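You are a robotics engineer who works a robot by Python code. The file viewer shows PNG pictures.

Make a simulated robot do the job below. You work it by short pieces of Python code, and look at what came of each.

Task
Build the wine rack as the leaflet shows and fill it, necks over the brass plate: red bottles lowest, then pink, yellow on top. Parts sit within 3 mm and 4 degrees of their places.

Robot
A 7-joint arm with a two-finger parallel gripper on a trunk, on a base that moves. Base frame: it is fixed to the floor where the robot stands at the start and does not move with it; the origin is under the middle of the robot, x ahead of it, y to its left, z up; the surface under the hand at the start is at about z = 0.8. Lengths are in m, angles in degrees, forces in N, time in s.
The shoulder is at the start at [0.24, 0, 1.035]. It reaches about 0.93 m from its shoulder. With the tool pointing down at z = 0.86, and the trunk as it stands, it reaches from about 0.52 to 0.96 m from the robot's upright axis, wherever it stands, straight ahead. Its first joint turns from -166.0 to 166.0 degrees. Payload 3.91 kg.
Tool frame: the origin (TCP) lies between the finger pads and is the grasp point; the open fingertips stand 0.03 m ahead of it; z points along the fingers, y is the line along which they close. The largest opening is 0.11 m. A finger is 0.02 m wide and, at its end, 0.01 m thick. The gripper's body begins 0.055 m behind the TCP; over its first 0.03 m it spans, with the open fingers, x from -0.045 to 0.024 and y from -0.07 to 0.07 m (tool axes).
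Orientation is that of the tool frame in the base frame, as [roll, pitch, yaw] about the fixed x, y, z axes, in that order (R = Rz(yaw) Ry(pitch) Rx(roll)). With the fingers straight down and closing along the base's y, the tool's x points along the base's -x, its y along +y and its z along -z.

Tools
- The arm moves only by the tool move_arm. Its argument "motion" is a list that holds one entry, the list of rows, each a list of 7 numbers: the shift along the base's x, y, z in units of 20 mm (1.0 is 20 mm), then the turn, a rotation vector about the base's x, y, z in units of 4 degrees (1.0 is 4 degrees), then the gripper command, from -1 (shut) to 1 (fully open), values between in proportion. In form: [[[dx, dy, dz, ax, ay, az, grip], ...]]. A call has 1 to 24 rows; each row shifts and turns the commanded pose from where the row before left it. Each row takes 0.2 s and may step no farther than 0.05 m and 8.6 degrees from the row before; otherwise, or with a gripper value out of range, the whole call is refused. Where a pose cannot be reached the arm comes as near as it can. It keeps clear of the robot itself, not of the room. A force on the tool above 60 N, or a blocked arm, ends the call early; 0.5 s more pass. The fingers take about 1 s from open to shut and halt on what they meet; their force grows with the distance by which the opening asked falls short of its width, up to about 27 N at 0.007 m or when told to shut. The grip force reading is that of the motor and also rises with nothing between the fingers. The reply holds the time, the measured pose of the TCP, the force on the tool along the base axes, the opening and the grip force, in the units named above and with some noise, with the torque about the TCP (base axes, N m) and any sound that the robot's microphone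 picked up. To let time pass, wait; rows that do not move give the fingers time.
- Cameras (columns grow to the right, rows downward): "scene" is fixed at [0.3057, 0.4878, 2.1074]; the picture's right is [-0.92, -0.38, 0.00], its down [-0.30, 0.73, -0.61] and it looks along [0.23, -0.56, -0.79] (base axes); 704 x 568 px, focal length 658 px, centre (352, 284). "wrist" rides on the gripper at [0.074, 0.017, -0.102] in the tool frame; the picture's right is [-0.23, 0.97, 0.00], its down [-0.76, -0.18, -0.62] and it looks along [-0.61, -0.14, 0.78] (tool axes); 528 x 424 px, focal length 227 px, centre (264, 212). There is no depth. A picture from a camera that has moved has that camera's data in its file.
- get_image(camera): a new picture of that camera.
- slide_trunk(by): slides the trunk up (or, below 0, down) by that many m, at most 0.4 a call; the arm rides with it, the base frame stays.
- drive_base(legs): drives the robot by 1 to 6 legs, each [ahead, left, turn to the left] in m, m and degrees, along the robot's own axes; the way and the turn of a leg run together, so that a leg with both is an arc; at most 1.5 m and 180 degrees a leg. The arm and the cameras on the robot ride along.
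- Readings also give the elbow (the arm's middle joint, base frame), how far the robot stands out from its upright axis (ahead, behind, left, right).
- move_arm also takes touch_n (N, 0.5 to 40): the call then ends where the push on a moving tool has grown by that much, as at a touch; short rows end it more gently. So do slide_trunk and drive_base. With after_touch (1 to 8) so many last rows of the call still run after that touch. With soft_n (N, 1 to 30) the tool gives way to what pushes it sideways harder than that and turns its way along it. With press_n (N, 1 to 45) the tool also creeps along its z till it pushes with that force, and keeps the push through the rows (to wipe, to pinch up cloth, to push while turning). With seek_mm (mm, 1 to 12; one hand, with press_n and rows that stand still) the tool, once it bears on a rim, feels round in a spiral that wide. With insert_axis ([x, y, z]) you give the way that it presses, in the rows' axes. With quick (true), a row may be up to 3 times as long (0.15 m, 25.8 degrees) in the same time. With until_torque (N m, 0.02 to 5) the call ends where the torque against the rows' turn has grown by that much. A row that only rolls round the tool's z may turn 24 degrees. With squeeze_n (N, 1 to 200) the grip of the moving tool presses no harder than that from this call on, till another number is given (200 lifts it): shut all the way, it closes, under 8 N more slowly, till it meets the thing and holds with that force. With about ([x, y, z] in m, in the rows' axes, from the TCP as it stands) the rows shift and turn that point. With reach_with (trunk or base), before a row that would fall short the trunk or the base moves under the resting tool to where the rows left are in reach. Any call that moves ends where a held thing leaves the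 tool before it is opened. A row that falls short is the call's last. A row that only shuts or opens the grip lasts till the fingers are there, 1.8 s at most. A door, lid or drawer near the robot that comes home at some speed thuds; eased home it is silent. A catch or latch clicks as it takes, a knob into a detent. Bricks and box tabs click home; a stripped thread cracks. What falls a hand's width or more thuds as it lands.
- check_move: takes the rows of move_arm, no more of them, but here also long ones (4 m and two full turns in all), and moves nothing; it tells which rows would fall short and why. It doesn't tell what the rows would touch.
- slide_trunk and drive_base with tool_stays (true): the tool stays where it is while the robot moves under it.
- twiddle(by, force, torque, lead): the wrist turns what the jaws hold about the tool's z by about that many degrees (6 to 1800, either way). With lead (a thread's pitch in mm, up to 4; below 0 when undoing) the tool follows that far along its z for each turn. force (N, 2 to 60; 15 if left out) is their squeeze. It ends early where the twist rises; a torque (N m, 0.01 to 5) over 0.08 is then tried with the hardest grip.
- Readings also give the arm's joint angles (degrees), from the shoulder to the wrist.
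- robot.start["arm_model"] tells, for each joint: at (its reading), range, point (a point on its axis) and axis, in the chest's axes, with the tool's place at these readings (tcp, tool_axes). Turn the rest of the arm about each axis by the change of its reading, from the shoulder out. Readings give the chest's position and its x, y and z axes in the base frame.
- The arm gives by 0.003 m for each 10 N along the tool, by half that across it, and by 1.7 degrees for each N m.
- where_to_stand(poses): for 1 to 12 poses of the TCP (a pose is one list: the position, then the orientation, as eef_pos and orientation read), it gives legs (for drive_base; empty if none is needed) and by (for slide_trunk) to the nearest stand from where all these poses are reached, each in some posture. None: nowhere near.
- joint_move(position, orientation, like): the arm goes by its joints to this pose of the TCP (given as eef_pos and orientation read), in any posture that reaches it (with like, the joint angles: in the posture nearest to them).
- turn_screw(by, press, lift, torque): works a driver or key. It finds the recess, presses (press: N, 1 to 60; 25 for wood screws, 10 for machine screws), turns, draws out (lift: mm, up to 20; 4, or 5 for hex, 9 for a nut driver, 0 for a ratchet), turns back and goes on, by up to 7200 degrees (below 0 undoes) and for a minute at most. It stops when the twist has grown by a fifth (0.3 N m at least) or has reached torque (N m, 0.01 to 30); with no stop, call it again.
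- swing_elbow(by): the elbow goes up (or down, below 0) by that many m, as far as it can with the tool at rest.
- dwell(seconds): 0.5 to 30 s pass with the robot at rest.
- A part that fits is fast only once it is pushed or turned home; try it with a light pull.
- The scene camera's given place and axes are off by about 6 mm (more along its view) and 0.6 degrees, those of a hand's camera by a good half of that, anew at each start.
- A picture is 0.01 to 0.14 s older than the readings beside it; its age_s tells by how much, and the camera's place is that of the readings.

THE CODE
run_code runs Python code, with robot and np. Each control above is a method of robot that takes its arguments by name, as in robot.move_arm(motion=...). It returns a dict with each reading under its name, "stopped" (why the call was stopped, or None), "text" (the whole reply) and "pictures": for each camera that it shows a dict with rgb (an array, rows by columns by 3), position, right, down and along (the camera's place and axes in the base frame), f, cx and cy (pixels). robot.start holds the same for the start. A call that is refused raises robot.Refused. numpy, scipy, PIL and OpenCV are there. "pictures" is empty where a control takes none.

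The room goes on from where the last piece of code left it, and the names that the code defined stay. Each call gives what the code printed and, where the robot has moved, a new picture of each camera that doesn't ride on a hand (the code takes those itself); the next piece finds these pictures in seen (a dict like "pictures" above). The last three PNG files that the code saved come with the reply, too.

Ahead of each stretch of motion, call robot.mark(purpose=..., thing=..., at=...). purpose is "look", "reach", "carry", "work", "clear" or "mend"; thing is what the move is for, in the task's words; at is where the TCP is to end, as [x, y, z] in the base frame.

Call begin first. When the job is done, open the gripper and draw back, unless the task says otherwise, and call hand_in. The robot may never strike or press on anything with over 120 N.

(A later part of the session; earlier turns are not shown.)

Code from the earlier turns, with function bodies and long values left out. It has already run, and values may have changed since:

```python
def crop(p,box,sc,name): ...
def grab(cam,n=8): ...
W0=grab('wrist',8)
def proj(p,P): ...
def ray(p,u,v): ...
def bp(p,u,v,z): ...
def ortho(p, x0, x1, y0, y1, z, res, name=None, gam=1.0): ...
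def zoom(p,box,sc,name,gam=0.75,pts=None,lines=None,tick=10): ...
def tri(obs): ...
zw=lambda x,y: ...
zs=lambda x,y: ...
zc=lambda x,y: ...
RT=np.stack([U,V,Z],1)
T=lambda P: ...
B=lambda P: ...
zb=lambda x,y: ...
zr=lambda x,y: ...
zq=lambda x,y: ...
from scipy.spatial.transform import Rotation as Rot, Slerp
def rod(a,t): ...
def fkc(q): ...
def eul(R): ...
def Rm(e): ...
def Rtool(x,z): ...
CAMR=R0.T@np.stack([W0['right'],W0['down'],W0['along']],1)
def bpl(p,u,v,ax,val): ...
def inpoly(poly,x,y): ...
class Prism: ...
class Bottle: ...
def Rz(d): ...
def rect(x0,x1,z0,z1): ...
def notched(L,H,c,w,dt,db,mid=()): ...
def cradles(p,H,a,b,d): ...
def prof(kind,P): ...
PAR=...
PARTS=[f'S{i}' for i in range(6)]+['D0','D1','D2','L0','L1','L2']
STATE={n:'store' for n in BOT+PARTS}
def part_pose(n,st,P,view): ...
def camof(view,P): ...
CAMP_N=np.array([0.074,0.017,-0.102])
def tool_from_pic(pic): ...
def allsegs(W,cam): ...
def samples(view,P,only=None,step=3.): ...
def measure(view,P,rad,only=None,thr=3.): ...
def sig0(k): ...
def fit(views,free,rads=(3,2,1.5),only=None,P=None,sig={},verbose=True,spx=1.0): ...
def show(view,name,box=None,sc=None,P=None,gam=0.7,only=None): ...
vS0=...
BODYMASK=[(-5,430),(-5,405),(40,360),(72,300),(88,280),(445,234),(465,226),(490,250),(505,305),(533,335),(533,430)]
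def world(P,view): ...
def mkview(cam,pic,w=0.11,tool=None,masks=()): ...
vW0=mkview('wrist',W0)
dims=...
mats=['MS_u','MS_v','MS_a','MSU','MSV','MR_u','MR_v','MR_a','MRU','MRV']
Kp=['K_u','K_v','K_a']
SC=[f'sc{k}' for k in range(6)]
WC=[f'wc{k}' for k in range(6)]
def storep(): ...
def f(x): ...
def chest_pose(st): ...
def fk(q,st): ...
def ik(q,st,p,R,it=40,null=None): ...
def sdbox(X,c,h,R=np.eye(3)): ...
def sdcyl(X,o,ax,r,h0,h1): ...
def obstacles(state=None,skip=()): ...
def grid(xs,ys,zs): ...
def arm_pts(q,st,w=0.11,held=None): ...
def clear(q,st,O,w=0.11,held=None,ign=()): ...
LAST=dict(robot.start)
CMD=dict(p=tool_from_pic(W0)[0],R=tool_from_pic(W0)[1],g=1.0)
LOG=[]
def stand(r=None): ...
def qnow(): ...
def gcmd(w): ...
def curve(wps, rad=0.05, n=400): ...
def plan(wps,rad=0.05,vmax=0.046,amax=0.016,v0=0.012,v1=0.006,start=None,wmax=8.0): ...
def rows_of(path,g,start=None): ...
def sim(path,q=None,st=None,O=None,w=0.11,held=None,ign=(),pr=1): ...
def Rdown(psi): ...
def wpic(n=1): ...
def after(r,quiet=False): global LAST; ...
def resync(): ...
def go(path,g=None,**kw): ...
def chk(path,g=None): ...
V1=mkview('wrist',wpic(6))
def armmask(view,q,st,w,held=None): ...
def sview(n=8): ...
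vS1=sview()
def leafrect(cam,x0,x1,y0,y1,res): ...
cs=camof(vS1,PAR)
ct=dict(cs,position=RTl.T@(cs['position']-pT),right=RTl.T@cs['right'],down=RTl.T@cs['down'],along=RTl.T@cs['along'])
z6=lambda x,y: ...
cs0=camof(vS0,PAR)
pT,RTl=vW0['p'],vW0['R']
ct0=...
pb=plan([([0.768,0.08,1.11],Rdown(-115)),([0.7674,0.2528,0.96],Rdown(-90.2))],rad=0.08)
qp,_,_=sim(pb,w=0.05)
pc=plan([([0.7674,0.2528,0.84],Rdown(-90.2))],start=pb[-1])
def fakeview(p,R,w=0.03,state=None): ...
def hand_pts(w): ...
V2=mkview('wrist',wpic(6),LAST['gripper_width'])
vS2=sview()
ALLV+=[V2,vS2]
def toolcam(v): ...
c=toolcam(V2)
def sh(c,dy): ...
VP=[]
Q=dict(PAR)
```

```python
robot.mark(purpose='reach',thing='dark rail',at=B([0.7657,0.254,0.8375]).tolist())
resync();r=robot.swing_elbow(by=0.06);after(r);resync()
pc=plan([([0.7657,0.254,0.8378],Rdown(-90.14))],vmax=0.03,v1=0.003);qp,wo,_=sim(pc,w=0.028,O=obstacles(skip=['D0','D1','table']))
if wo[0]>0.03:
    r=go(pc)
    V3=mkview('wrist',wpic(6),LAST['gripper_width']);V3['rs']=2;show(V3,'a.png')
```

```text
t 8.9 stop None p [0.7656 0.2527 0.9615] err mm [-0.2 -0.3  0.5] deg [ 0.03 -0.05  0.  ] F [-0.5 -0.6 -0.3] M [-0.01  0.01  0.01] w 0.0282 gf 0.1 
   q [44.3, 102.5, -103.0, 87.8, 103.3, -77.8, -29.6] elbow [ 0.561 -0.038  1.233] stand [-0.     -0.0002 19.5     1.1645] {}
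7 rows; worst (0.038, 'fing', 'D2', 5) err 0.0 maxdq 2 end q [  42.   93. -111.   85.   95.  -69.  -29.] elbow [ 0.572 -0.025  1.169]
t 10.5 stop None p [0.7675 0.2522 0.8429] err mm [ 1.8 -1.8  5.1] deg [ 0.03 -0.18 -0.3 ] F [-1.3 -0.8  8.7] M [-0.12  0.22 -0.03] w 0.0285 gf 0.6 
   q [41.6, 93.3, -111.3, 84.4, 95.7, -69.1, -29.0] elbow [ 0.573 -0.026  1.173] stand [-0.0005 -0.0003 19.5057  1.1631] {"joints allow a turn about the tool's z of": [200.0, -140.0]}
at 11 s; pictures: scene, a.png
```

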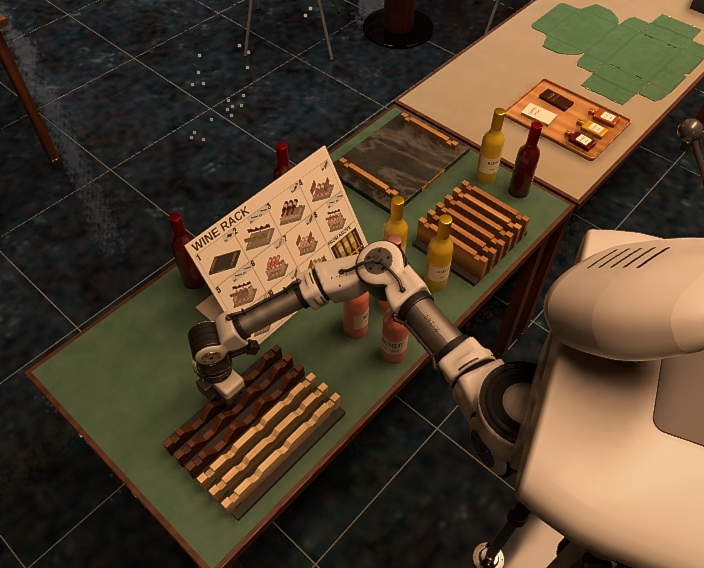

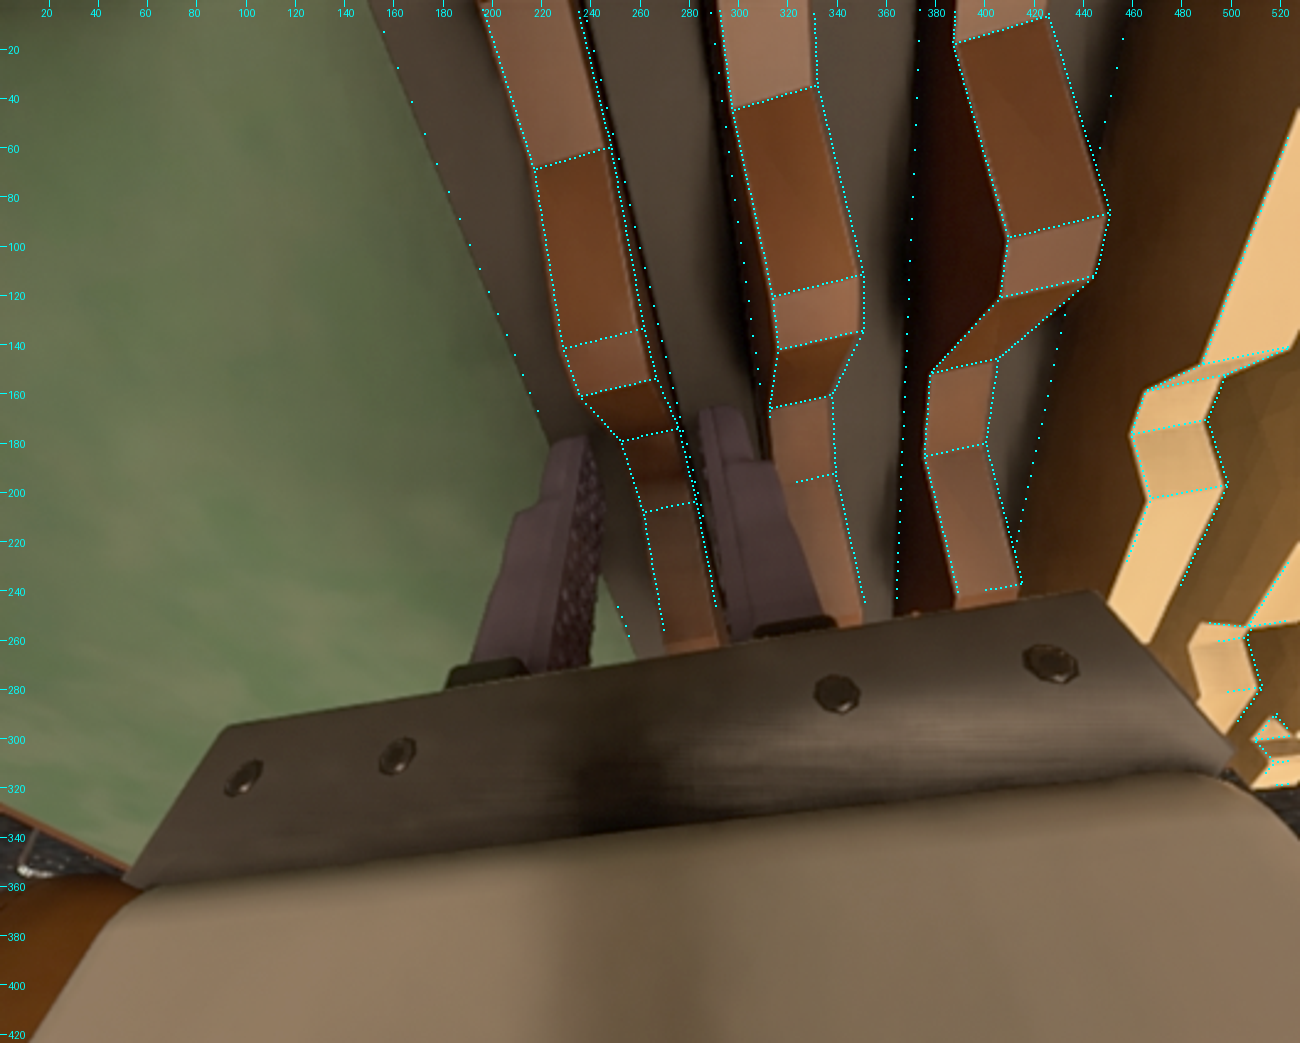

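```python
V3['id']=len(ALLV);ALLV.append(V3)
def addv(v):
    for k in range(6): PAR[f"v{v['id']}_{k}"]=0.;VP.append(f"v{v['id']}_{k}")
addv(V3)
fit(ALLV,SC+WC+['zt']+dims+mats+Kp+storep()+VP,rads=(1.5,1.,1.),sig=dict(mt=0.001))
print(np.array([PAR[k] for k in VP]).reshape(-1,6))
zoom(V3['pic'],(190,120,370,280),7,'a.png',gam=0.5)
zoom(grab('scene',8),(170,340,290,440),10,'b.png',gam=0.55)
print(tool_from_pic(wpic()))
```

```text
n [2147, 1438, 1755, 1539, 1445, 2107, 919] med|e| [0.13, 0.23, 0.13, 0.21, 0.19, 0.13, 0.25]
sc0=0.0017±0.0017, sc1=-0.0028±0.0022, sc2=-0.0026±0.0026, sc3=-0.4097±0.0516, sc4=-0.0194±0.0724, sc5=-0.1648±0.0720, wc0=-0.0004±0.0006, wc1=-0.0014±0.0019, wc2=0.0004±0.0023, wc3=0.3201±0.0490, wc4=0.0685±0.0664, wc5=0.5150±0.0736, zt=0.7983±0.0030, th=0.0142±0.0000, nw=0.0156±0.0002, nd=0.0080±0.0002, sL=0.2049±0.0004, sH=0.0712±0.0004, sc=0.0777±0.0002, lH=0.0218±0.0003, pt=0.0179±0.0005, rL=0.3206±0.0006, rc=0.1352±0.0002, bp=0.0802±0.0001, dH=0.0395±0.0003, da=0.0355±0.0001, db=0.0110±0.0001, dd=0.0248±0.0002, gH=0.0398±0.0002, ga=0.0150±0.0001, gb=0.0051±0.0001, gd=0.0100±0.0001, br=0.0289±0.0001, bn=0.0142±0.0001, bH=0.2377±0.0007, pU=0.2501±0.0007, pV=0.3518±0.0008, mt=0.0120±0.0004, MS_u=0.6547±0.0011, MS_v=-0.4885±0.0010, MS_a=-0.1465±0.1551, MSU=0.2008±0.0010, MSV=0.2352±0.0012, MR_u=0.6771±0.0006, MR_v=0.2550±0.0007, MR_a=-0.1834±0.1054, MRU=0.2353±0.0004, MRV=0.3078±0.0007, K_u=0.9834±0.0014, K_v=-0.5940±0.0014, K_a=-0.1362±0.1241, S0_u=0.6536±0.0009, S0_v=-0.3969±0.0008, S0_a=-0.1598±0.1396, S1_u=0.6535±0.0009, S1_v=-0.4328±0.0008, S1_a=-0.2067±0.1423, S2_u=0.6534±0.0010, S2_v=-0.4689±0.0009, S2_a=-0.1708±0.1625, S3_u=0.6533±0.0010, S3_v=-0.5049±0.0009, S3_a=-0.1650±0.2441, S4_u=0.6531±0.0011, S4_v=-0.5410±0.0009, S4_a=-0.1630±0.2099, S5_u=0.6531±0.0011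, S5_v=-0.5769±0.0010, S5_a=-0.1437±0.1702, D0_u=0.7660±0.0007, D0_v=0.2538±0.0007, D0_a=-0.1813±0.1024, D1_u=0.7300±0.0006, D1_v=0.2540±0.0007, D1_a=-0.2215±0.1075, D2_u=0.6938±0.0006, D2_v=0.2541±0.0007, D2_a=-0.2316±0.0999, L0_u=0.5857±0.0005, L0_v=0.2543±0.0006, L0_a=-0.1951±0.1026, L1_u=0.6217±0.0005, L1_v=0.2542±0.0006, L1_a=-0.1775±0.0971, L2_u=0.6578±0.0006, L2_v=0.2541±0.0006, L2_a=-0.1710±0.0983, P1_u=0.5789±0.0006, P1_v=-0.0856±0.0007, P2_u=0.6885±0.0006, P2_v=-0.0778±0.0006, P3_u=0.6785±0.0007, P3_v=-0.1911±0.0007, Y1_u=0.6338±0.0008, Y1_v=-0.3133±0.0007, Y2_u=0.7493±0.0009, Y2_v=-0.2869±0.0009, Y3_u=0.7594±0.0015, Y3_v=-0.7065±0.0015, R1_u=0.6601±0.0013, R1_v=-0.7252±0.0013, R2_u=1.0762±0.0076, R2_v=-0.2376±0.0064, R3_u=1.0847±0.0016, R3_v=0.0833±0.0013
[[ 0.0001  0.     -0.0003 -0.0177  0.0228  0.0124]
 [-0.0001 -0.      0.0002  0.0199  0.0104 -0.0153]
 [ 0.0002 -0.      0.0002 -0.0024 -0.0161 -0.0774]
 [-0.0002  0.     -0.0001  0.028   0.0115  0.0731]]
(array([0.7675, 0.2522, 0.8429]), array([[-0.0076, -1.    ,  0.0031],
       [-1.    ,  0.0076,  0.0005],
       [-0.0005, -0.0031, -1.    ]]))
at 11 s; pictures: a.png, b.png
```

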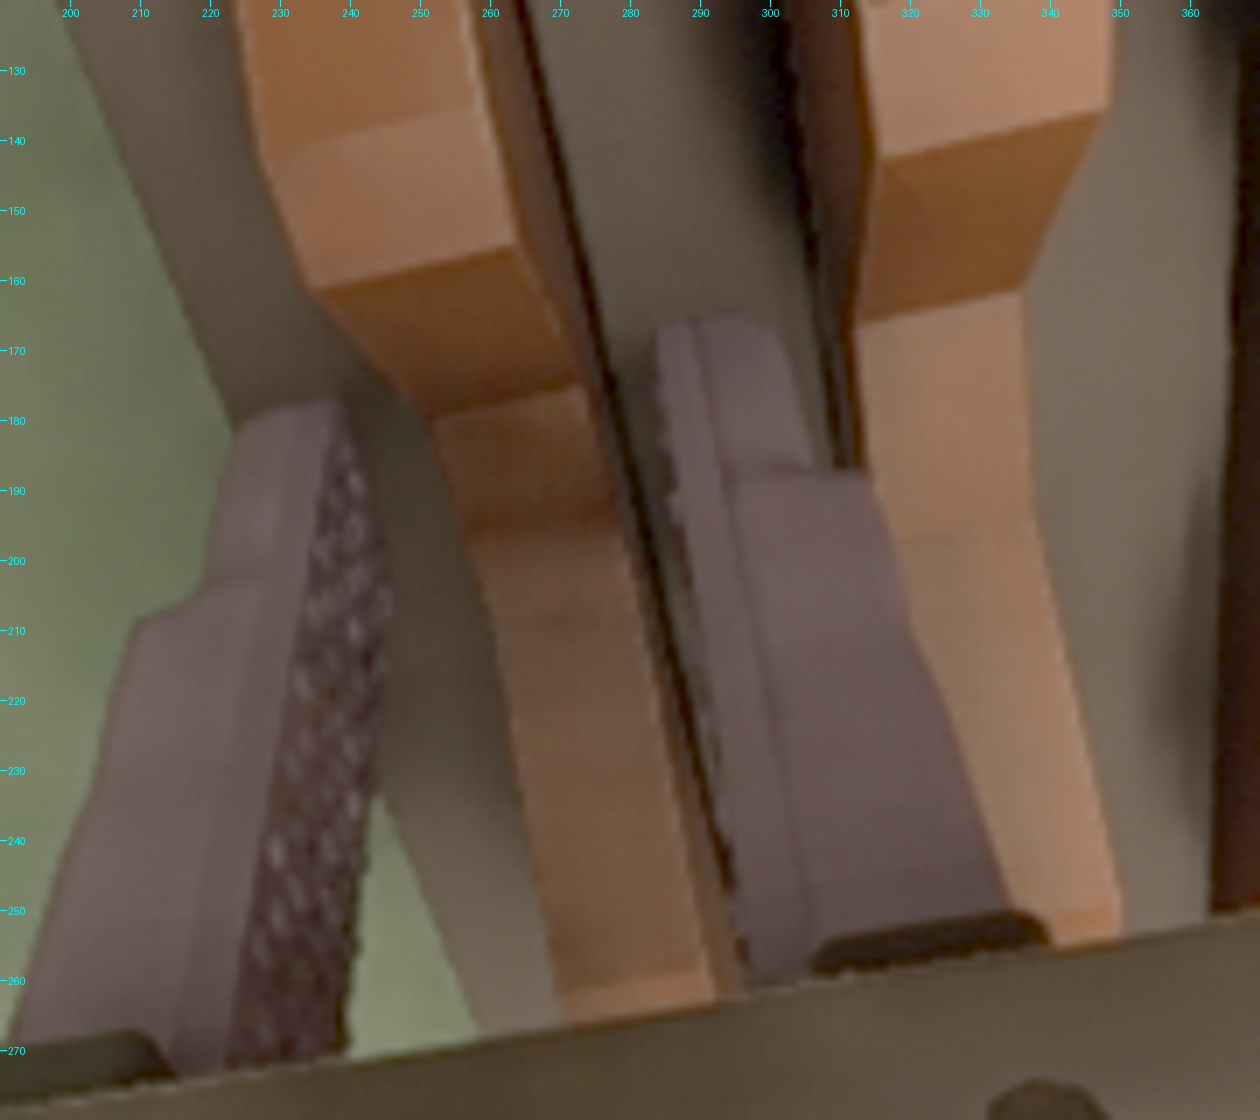

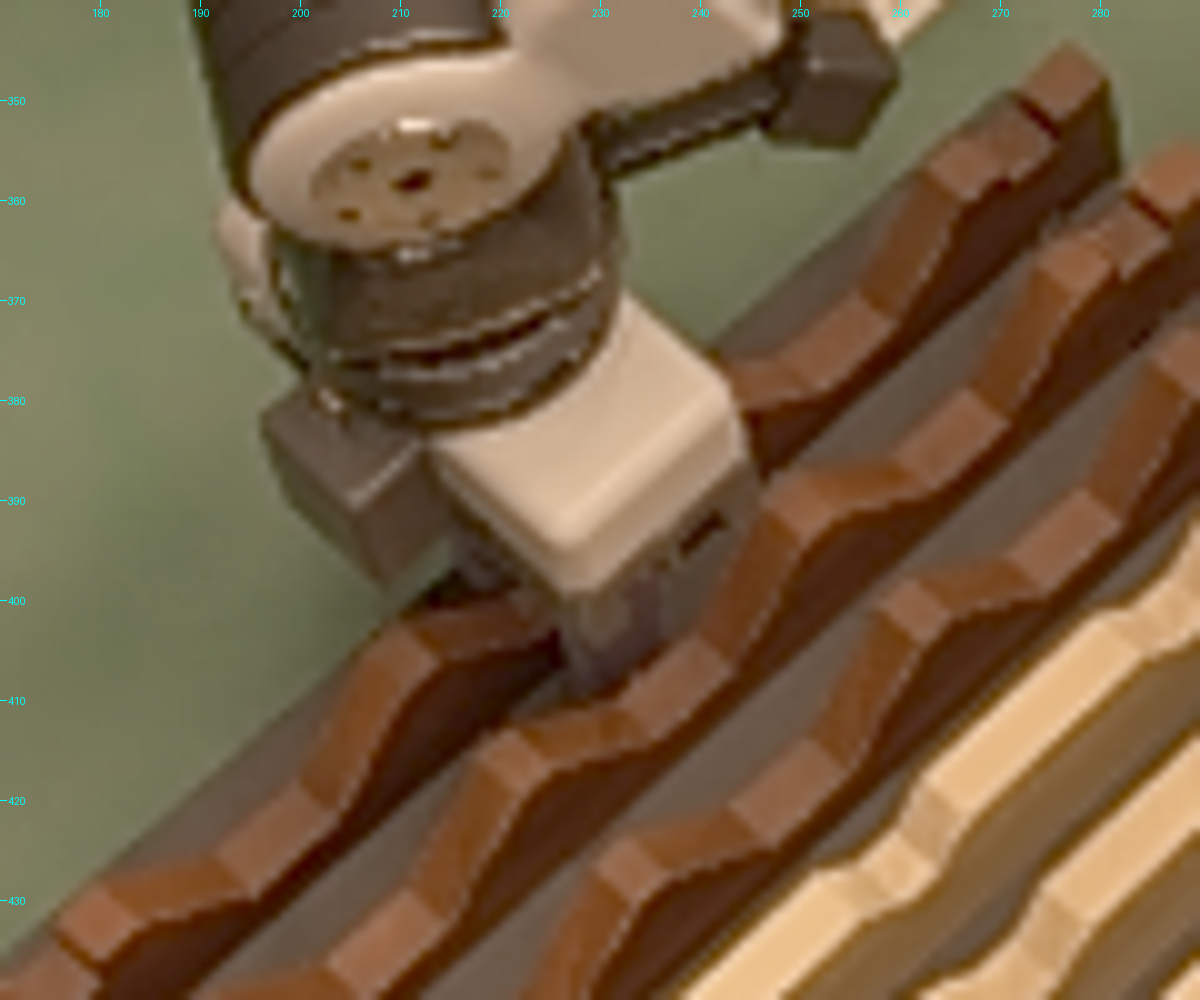

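```python
CMD['p']=np.array([0.7675,0.2541,0.8364]);CMD['R']=Rdown(-90.08)
robot.mark(purpose='reach',thing='dark rail',at=B([0.766,0.216,0.8455]).tolist())
Rg=Rdown(-90.15)
path=[(np.array(p),Rg) for p in ([0.7665,0.254,0.8445],[0.766,0.247,0.8458],[0.766,0.232,0.8458],[0.766,0.220,0.8458],[0.766,0.216,0.8458])]
r=go(path,gcmd(0.024))
V4=mkview('wrist',wpic(6),LAST['gripper_width']);V4['rs']=2;show(V4,'a.png')
```

```text
t 12.0 stop None p [0.7649 0.2162 0.8469] err mm [-1.1  0.2  1.1] deg [ 0.01 -0.05 -0.13] F [-0.3  0.3  0. ] M [ 0.04 -0.02  0.01] w 0.0242 gf 0.0 
   q [46.5, 93.5, -111.5, 87.4, 94.8, -68.8, -30.8] elbow [ 0.559 -0.053  1.18 ] stand [-0.001  -0.0006 19.5     1.1703] {"joints allow a turn about the tool's z of": [210.0, -140.0]}
at 12 s; pictures: scene, a.png
```

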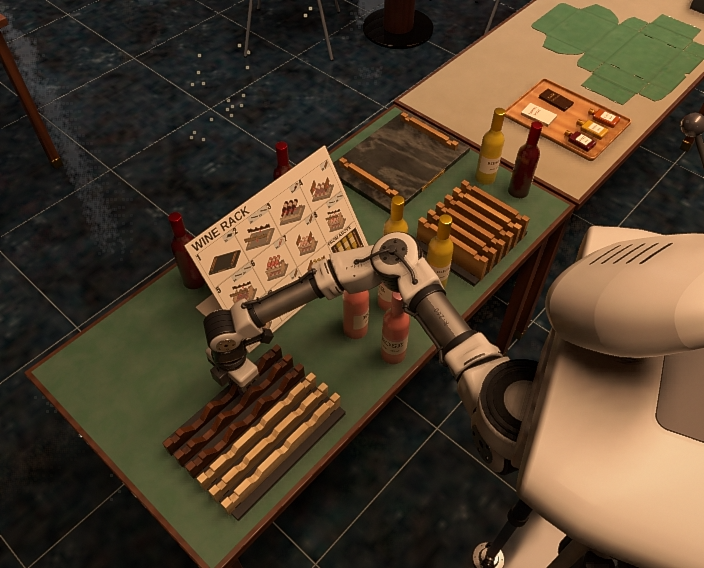

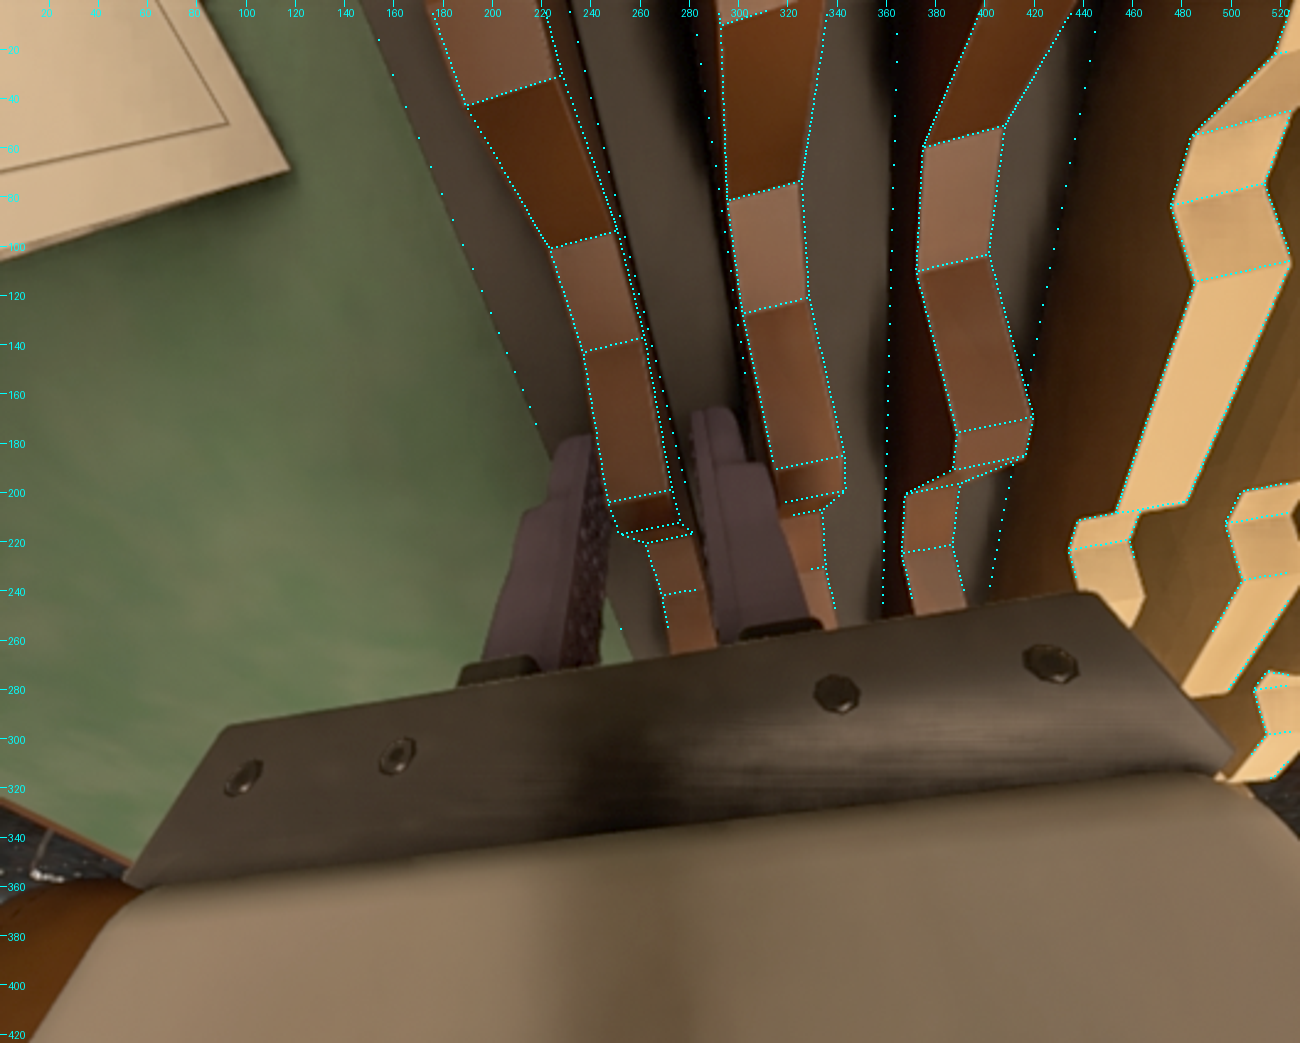

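```python
V4['id']=len(ALLV);ALLV.append(V4);addv(V4)
p_,R_=CMD['p'].copy(),CMD['R'].copy()
robot.mark(purpose='reach',thing='dark rail',at=B(p_).tolist())
r=go([(p_,R_)],-1.0)
def to_hand(n):
    p,R=tool_from_pic(wpic());Rp,o=part_pose(n,'store',PAR,None);rv=np.degrees(Rot.from_matrix(R.T@Rp@np.diag([1.,-1,-1])).as_rotvec())
    return R.T@(o-p),R.T@Rp
print(to_hand('D0'))
zoom(grab('scene',6),(440,440,640,568),6,'a.png',gam=0.5)
```

```text
t 13.2 stop None p [0.7646 0.2157 0.8482] err mm [-1.4 -0.3  2.4] deg [-0.06 -0.05 -0.29] F [0.9 1.  3. ] M [ 0.02 -0.02 -0.02] w 0.0136 gf 27.1 
   q [46.6, 93.6, -111.2, 87.5, 94.9, -69.1, -30.8] elbow [ 0.562 -0.055  1.181] stand [-0.0013 -0.0007 19.5     1.1704] {'mean force': [-0.26, -0.08, 0.63], "joints allow a turn about the tool's z of": [210.0, -140.0]}
(array([-0.0382, -0.001 ,  0.0379]), array([[-1.    ,  0.0045,  0.0011],
       [ 0.0045,  1.    , -0.0009],
       [-0.0011, -0.0009, -1.    ]]))
at 13 s; pictures: scene, a.png
```

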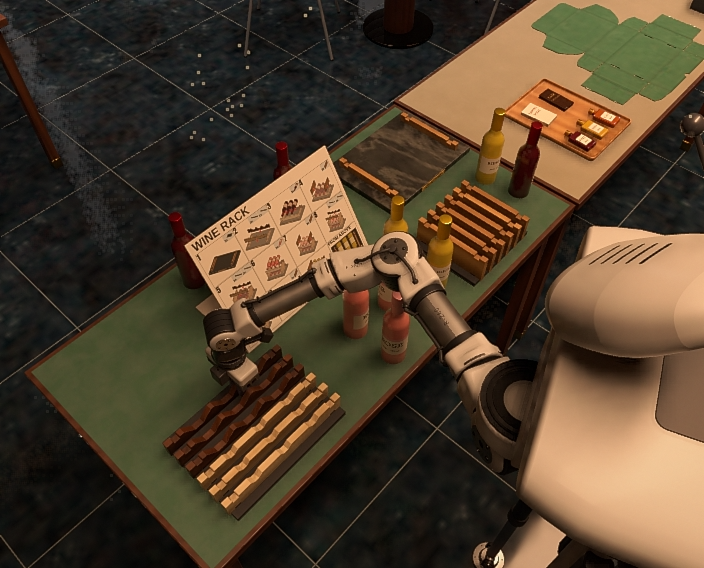

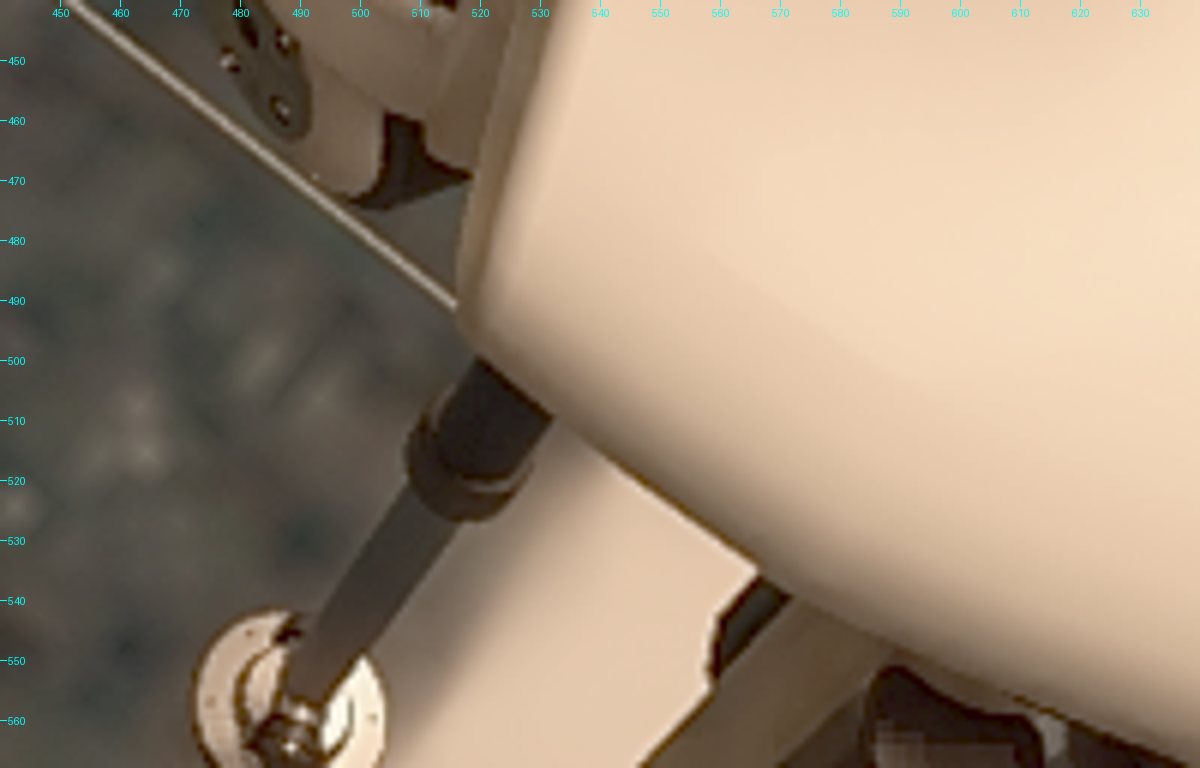

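```python
def set_hand(n):
    o,Rl=to_hand(n);rv=np.degrees(Rot.from_matrix(Rl@np.diag([1.,-1,-1])).as_rotvec())
    return o,Rl
HR=np.diag([-1.,1,-1])   # part axes in the tool frame when held
def part_pose(n,st,P,view):
    base=0 if n[0]=='S' else 90
    if st=='store': return Rz(P[n+'_a']+base),np.array([P[n+'_u'],P[n+'_v'],P['zt']+P['mt']])
    if st=='hand':
        h='h'+n; Rl=Rot.from_rotvec(np.radians([P[h+'_rx'],P[h+'_ry'],P[h+'_rz']])).as_matrix()@HR
        return view['R']@Rl,view['p']+view['R']@np.array([P[h+'_x'],P[h+'_y'],P[h+'_z']])
    k='k'+n; return Rz(P[k+'_a']+base),np.array([P[k+'_u'],P[k+'_v'],P[k+'_z']])
def take(n):
    o,Rl=to_hand(n);h='h'+n
    PAR.update({h+'_x':o[0],h+'_y':0.,h+'_z':o[2],h+'_rx':0.,h+'_ry':0.,h+'_rz':0.});STATE[n]='hand';print('in hand',o)
def heldpts(n):
    h='h'+n;P=PAR
    if n in PARTS:
        pr=prof(n[0],P);L=pr[len(pr)//3][0] if 0 else max(a for a,b in pr);H=max(b for a,b in pr)
        return [(grid(P[h+'_x']+np.linspace(-L,L,17),[0],[P[h+'_z']-0.007,P[h+'_z']-H+0.007]),0.008)]
    t=np.radians(P[h+'_t']);ax=np.array([np.cos(t),0,-np.sin(t)]);o=np.array([0,P[h+'_y'],P[h+'_z']])-ax*P[h+'_s']
    c=np.linspace(0,2*np.pi,9)[:-1];e=np.cross(ax,[0,1,0]);ring=0.029*(np.cos(c)[:,None]*e+np.sin(c)[:,None]*np.array([0,1,0]))
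    return [(o+ax*np.linspace(0.03,0.15,7)[:,None],0.029),(o+ring,0.0),(o+ax*np.linspace(0.18,0.225,4)[:,None],0.015)]
def legfor(st1,st0=None):
    st0=st0 or stand();d=Rz(-st0[2])@np.array([st1[0]-st0[0],st1[1]-st0[1],0]);th=np.radians(st1[2]-st0[2])
    if abs(th)<1e-6: return [d[0],d[1],0.]
    Vm=np.array([[np.sin(th),-(1-np.cos(th))],[1-np.cos(th),np.sin(th)]])/th;a=np.linalg.solve(Vm,d[:2]);return [float(a[0]),float(a[1]),float(np.degrees(th))]
def arc(st0,leg,f):
    th=np.radians(leg[2])*f+1e-9;Vm=np.array([[np.sin(th),-(1-np.cos(th))],[1-np.cos(th),np.sin(th)]])/th;d=Rz(st0[2])[:2,:2]@Vm@np.array(leg[:2])*f
    return (st0[0]+d[0],st0[1]+d[1],st0[2]+leg[2]*f,st0[3])
def simdrive(q,st0,st1,O=None,w=0.11,held=None,pr=1):
    O=obstacles() if O is None else O;leg=legfor(st1,st0);worst=min(clear(q,arc(st0,leg,f),O,w,held)+(round(f,2),) for f in np.linspace(0,1,25))
    if pr: print('drive',np.round(leg,3),'worst',worst,'max u',round(max(arc(st0,leg,f)[0] for f in np.linspace(0,1,25)),3),'tcp',fk(q,st1)[0])
    return worst
def drive(st1,**kw):
    leg=[float(x) for x in legfor(st1)];r=robot.drive_base(legs=[leg],**kw);global LAST;LAST=r;resync();after(r);return r
take('D0')
stA=(0.22,-0.33,0.,1.167)
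p0_=CMD['p']
pl=plan([(p0_+[0,0,0.05],CMD['R']),([0.755,0.19,1.04],Rdown(-80)),([0.745,0.11,1.125],Rdown(-70.6))],rad=[0.03,0.08],v0=0.004,amax=0.012)
O=obstacles();H_=heldpts('D0')
q1,_,_=sim(pl[3:],O=O,w=0.014,held=H_);chk(pl)
simdrive(q1,stand(),stA,O,0.014,H_)
s1=fk(q1,stA)[:2]
ph=plan([([1.03,-0.615,1.10],Rdown(-90.1)),([1.061,-0.632,0.97],Rdown(-90.1))],start=s1,rad=0.08);q2,_,_=sim(ph,q1,stA,O,0.014,H_)
pd=plan([([1.061,-0.632,0.862],Rdown(-90.1))],start=ph[-1]);q3,_,_=sim(pd,q2,stA,O,0.014,None)
st=dict(STATE);show(fakeview(*ph[-1],w=0.014),'a.png',sc=1.5)
```

```text
in hand [-0.0382 -0.001   0.0379]
9 rows; worst (0.051, 'held', 'D1', 0) err 0.0 maxdq 7 end q [ 66. 113. -88.  93. 113. -90. -62.] elbow [ 0.479 -0.134  1.314]
check: every row is in reach
drive [  0.163  -0.364 -19.5  ] worst (0.028, 'held', 'leaf', np.float64(1.0)) max u 0.22 tcp [ 0.9604 -0.4748  1.1216]
10 rows; worst (0.021, 'held', 'leaf', 0) err 0.0 maxdq 8 end q [  53.   96. -101.   54.  102.  -85.  -90.] elbow [ 0.702 -0.597  1.2  ]
6 rows; worst (0.022, 'fing', 'plate', 5) err 0.0 maxdq 2 end q [  52.   88. -105.   51.   98.  -77.  -91.] elbow [ 0.71  -0.591  1.143]
at 13 s; pictures: scene, a.png
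```

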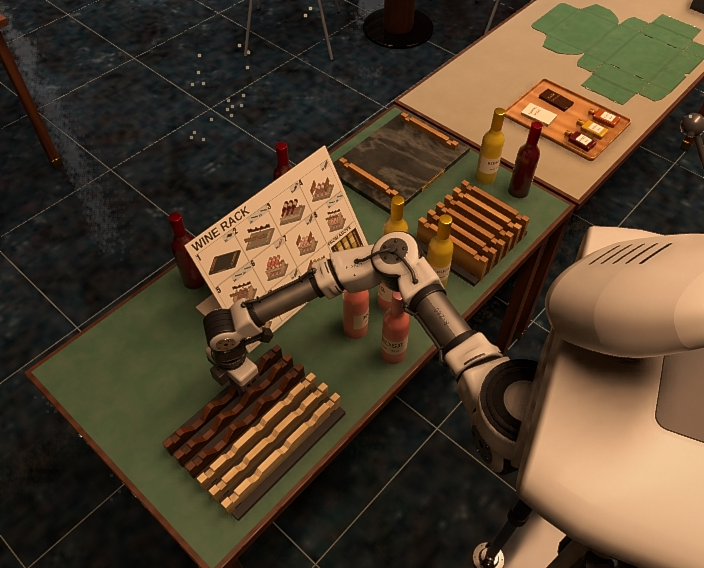

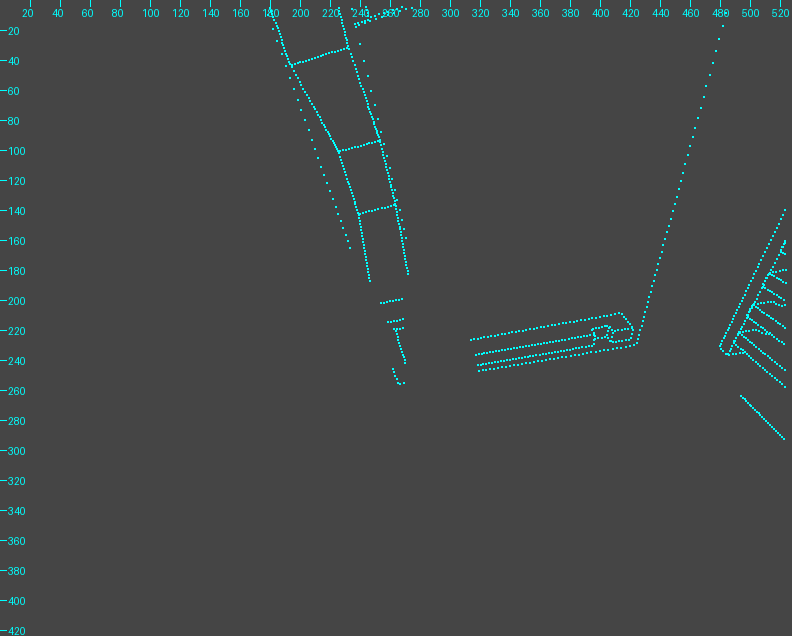

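```python
robot.mark(purpose='carry',thing='dark rail',at=B([1.061,-0.632,0.862]).tolist())
pl=plan([(p0_+[0,0,0.05],CMD['R']),([0.75,0.19,1.05],Rdown(-80)),([0.73,0.09,1.14],Rdown(-70.6))],rad=[0.03,0.08],v0=0.004,amax=0.012)
q1,_,_=sim(pl[3:],O=O,w=0.014,held=H_);t=chk(pl);wo=simdrive(q1,stand(),stA,O,0.014,H_)
assert 'every row' in t and wo[0]>0.035
r=go(pl)
V5=mkview('wrist',wpic(6),LAST['gripper_width']);V5['rs']=2;show(V5,'a.png')
simdrive(qnow(),stand(),stA,O,0.014,H_)
```

```text
9 rows; worst (0.059, 'held', 'D1', 0) err 0.0 maxdq 8 end q [ 70. 114. -86.  96. 115. -91. -63.] elbow [ 0.46  -0.15   1.322]
check: every row is in reach
drive [  0.163  -0.364 -19.5  ] worst (0.053, 'held', 'leaf', np.float64(1.0)) max u 0.22 tcp [ 0.9396 -0.4886  1.1366]
t 16.0 stop None p [0.729  0.0895 1.1408] err mm [-1.  -0.5  0.8] deg [-0.31  0.2  -0.2 ] F [ 0.6  0.1 -0.6] M [-0.01  0.02  0.  ] w 0.0136 gf 26.8 
   q [69.7, 111.5, -82.9, 95.9, 112.2, -94.7, -61.4] elbow [ 0.462 -0.152  1.307] stand [-0.0006 -0.0006 19.5     1.1706] {"joints allow a turn about the tool's z of": [80.0, -110.0]}
drive [  0.162  -0.364 -19.5  ] worst (0.056, 'held', 'leaf', np.float64(1.0)) max u 0.22 tcp [ 0.9379 -0.4893  1.1389]
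at 16 s; pictures: scene, a.png
```

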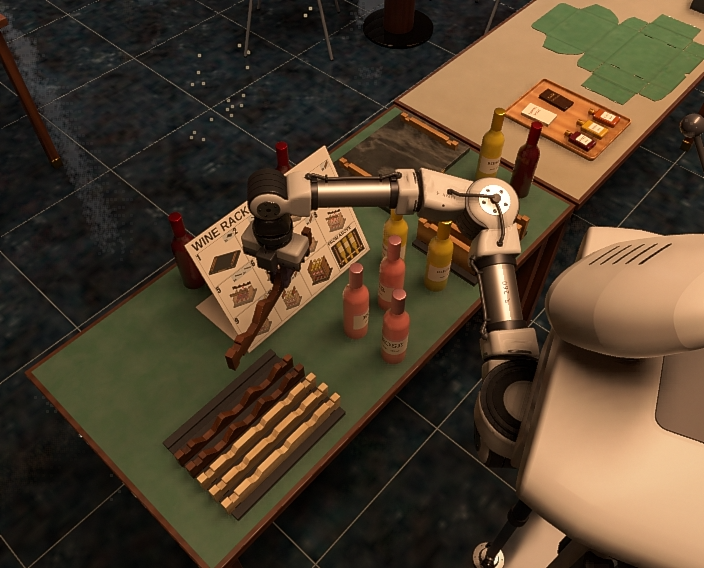

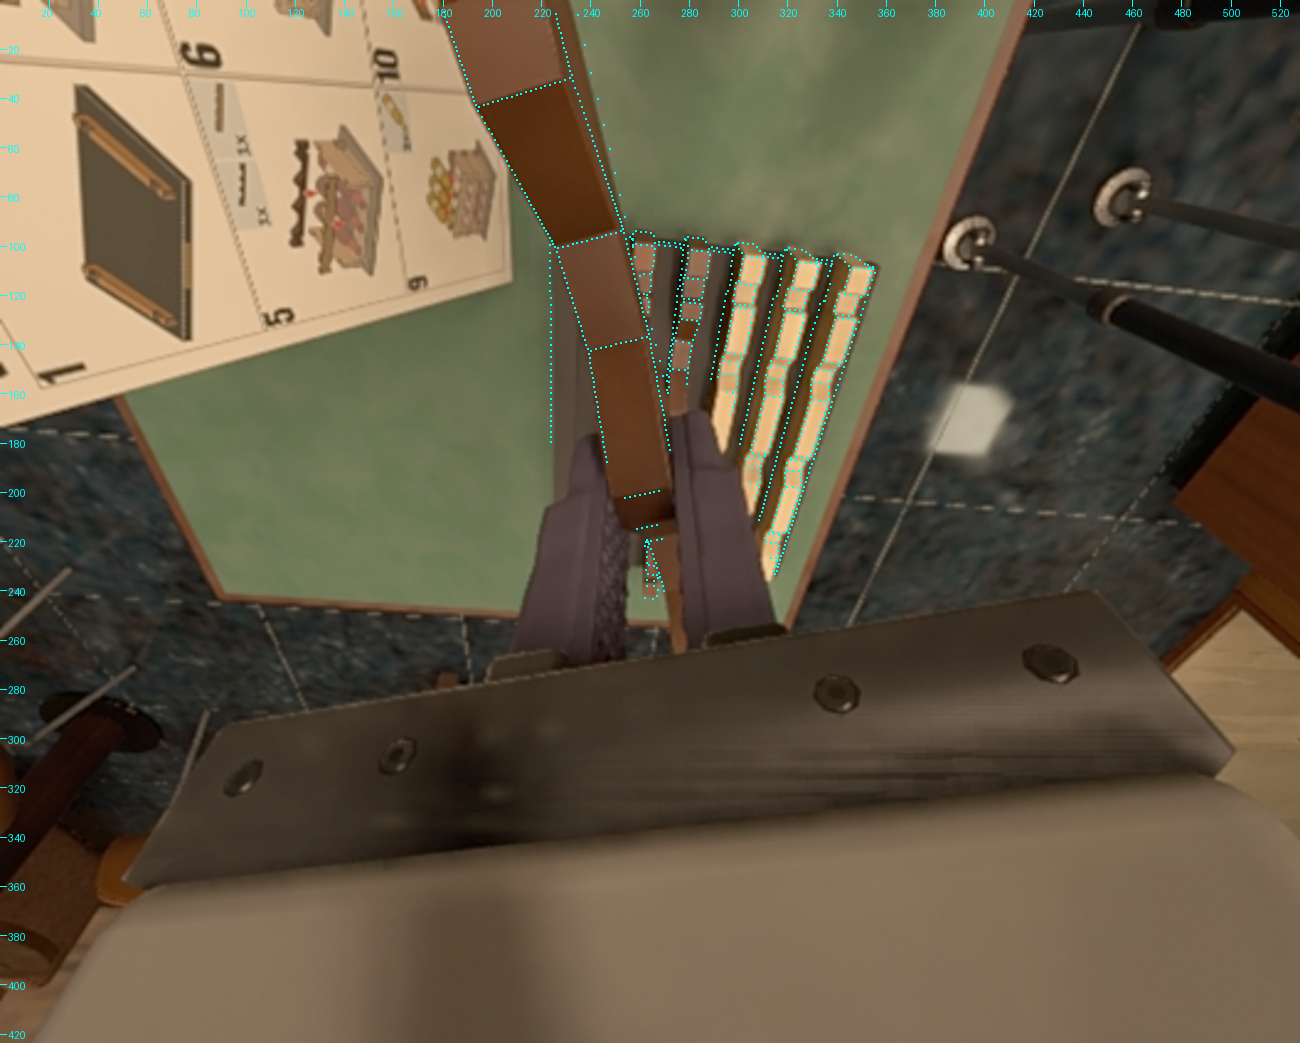

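```python
c5=camof(V5,PAR);cs=camof(vS2,PAR)
for z in (0,0.1,0.3):
    print(z,bp(c5,393,99,z),bp(c5,456,80,z),'scene',bp(cs,488.5,557,z))
print('scene cam',cs['position'])
zoom(V5['pic'],(340,0,528,260),5,'a.png',gam=0.5)
sv=grab('scene',8);zoom(sv,(400,400,704,568),4.5,'b.png',gam=0.45)
zoom(W0,(0,0,528,130),2.7,'c.png',gam=0.45,tick=20)
```

```text
0 [ 0.0525  0.2008 -0.    ] [-0.2139  0.0908  0.    ] scene [ 0.1772 -0.1249  0.    ]
0.1 [0.1077 0.1857 0.1   ] [-0.1372  0.0846  0.1   ] scene [ 0.1747 -0.0925  0.1   ]
0.3 [0.2181 0.1556 0.3   ] [0.0161 0.0722 0.3   ] scene [ 0.1697 -0.0276  0.3   ]
scene cam [0.1245 0.5603 2.1111]
at 16 s; pictures: a.png, b.png, c.png
```

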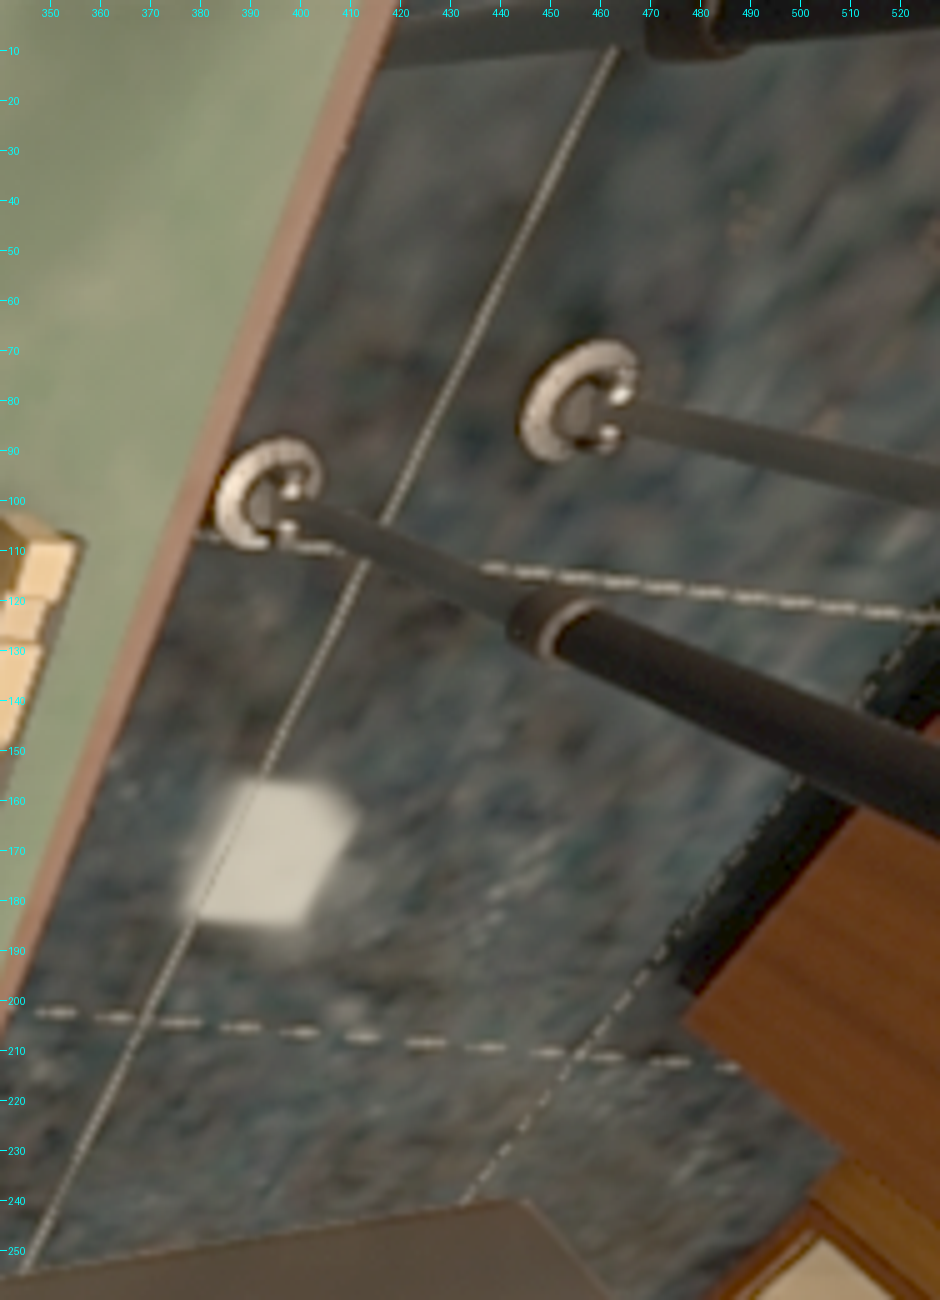

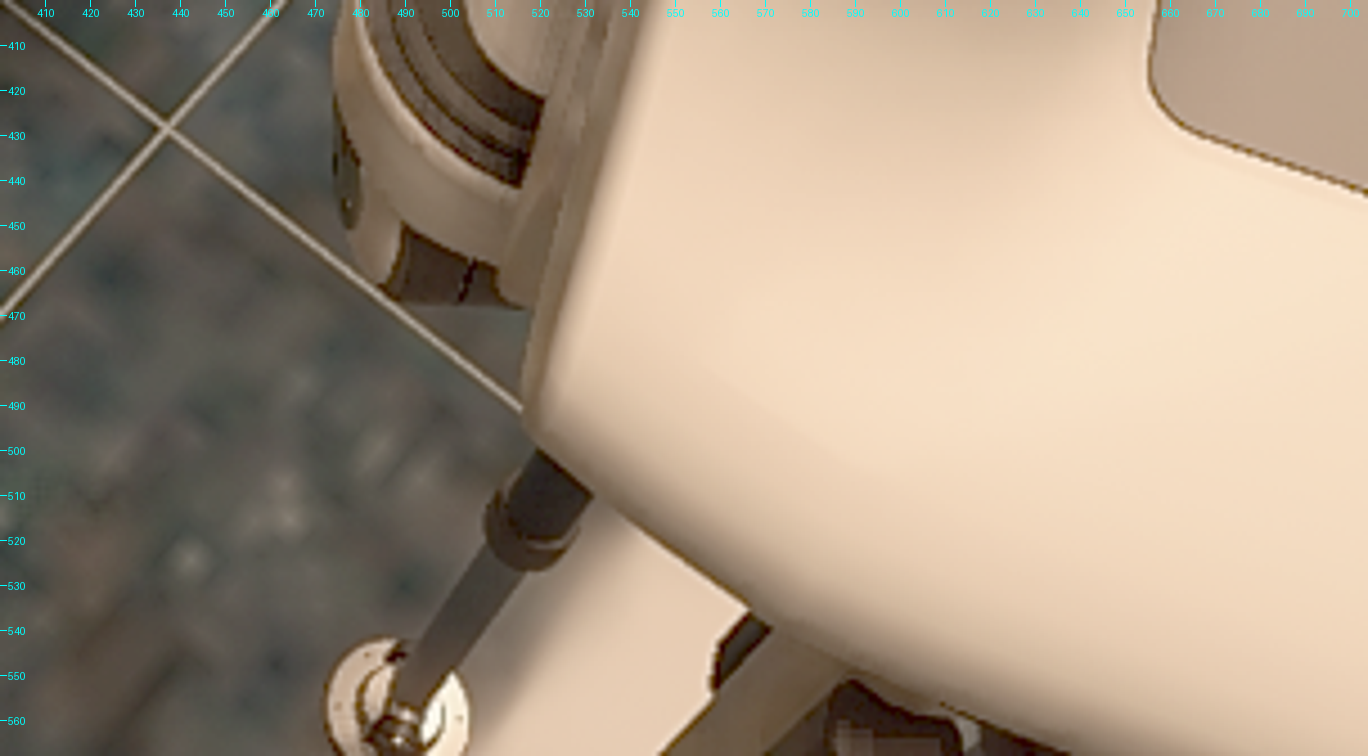

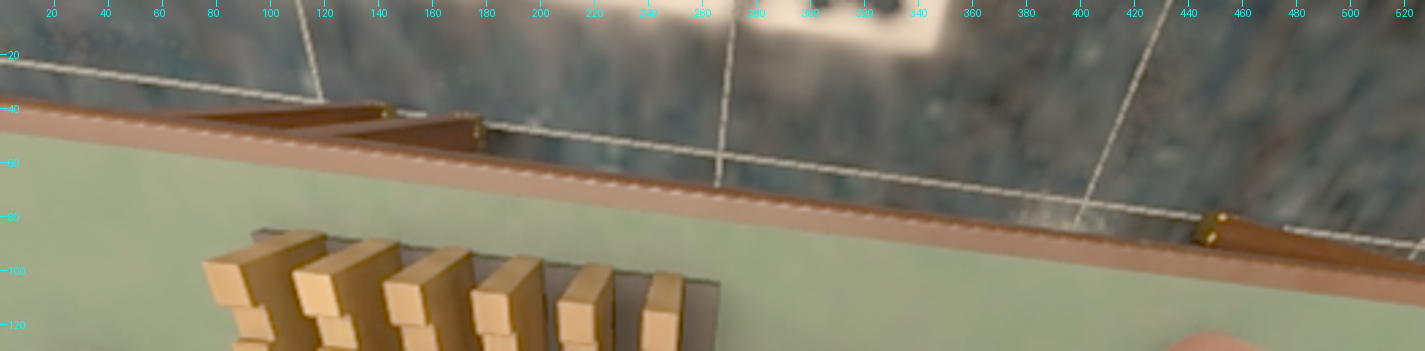

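```python
Rh=Rz(19.5);Mir=Rh@np.diag([1,-1,1])@Rh.T
n1=np.cross(ray(c5,397,100),ray(c5,528,158));d1=n1@c5['position']
n2=np.cross(ray(cs,490,555),ray(cs,526,505));d2=n2@cs['position'];n2=Mir@n2
for z in (0.05,0.3,0.6,0.8,1.0):
    X=np.linalg.solve(np.array([n1,n2,[0,0,1]]),[d1,d2,z]);print(z,Rh.T@X)
for uv in [(477,196),(528,122),(436,240)]: print('floor',bp(c5,*uv,0))
for z in (0.08,0.4,0.75): print(z,bp(c5,476,204,z),bp(c5,507,231,z),bp(c5,502,242,z))
print('left leg',bp(camof(vW0,PAR),449,84,0),bp(camof(vW0,PAR),177,48,0))
```

```text
0.05 [0.1304 0.1584 0.05  ]
0.3 [0.1252 0.1581 0.3   ]
0.6 [0.1189 0.1578 0.6   ]
0.8 [0.1147 0.1576 0.8   ]
1.0 [0.1105 0.1575 1.    ]
floor [-0.7741  0.7139  0.    ]
floor [-0.7247  0.2384  0.    ]
floor [-0.7328  1.1308  0.    ]
0.08 [-0.7123  0.7274  0.08  ] [-1.0937  0.9292  0.08  ] [-1.1407  1.0355  0.08  ]
0.4 [-0.3129  0.5309  0.4   ] [-0.5892  0.6771  0.4   ] [-0.6233  0.7541  0.4   ]
0.75 [0.124 0.316 0.75 ] [-0.0375  0.4014  0.75  ] [-0.0574  0.4464  0.75  ]
left leg [0.5649 0.4752 0.    ] [ 0.5586 -0.7276  0.    ]
at 16 s; pictures: none, as the robot has not moved
```

```python
V5['id']=len(ALLV);ALLV.append(V5);addv(V5)
r=drive(stA);print(r['text'])
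V6=mkview('wrist',wpic(6),LAST['gripper_width']);V6['rs']=2;show(V6,'a.png')
vS6=sview();show(vS6,'b.png',(280,50,600,320))
```

```text
t 19.4 stop None p [ 0.9326 -0.4861  1.1403] err mm [0. 0. 0.] deg [0. 0. 0.] F [-0.2 -0.2  0.6] M [-0.06 -0.01 -0.01] w 0.0136 gf 26.5 
   q [69.7, 111.5, -83.0, 95.9, 112.2, -94.7, -61.3] elbow [ 0.603 -0.624  1.305] stand [ 0.2168 -0.321  -0.5169  1.1678] {}
time_s: 19.4
eef_pos: [0.7179, -0.7693, 1.1412]
orientation: [179.7, -0.2, -110.3]
contact_force: [-0.3, -0.1, 0.6]
ft_torque: [-0.06, 0.01, -0.01]
gripper_width: 0.0136
grasp_force: 26.5
joint angles: [69.7, 111.5, -83.0, 95.9, 112.2, -94.7, -61.3]
elbow: [0.3606, -0.7894, 1.3047]
trunk travel left (down, up): [-0.684, -0.002]
robot x, y, heading: [0.0978, -0.3711, -19.8]
stands out: [0.775, 0.34, 0.34, 0.374]
chest position: [0.2288, -0.4229, 1.1678]
chest axes: [[0.9396, -0.3423, 0.0], [0.3423, 0.9396, -0.0004], [0.0001, 0.0004, 1.0]]
at 19 s; pictures: scene, a.png, b.png
```

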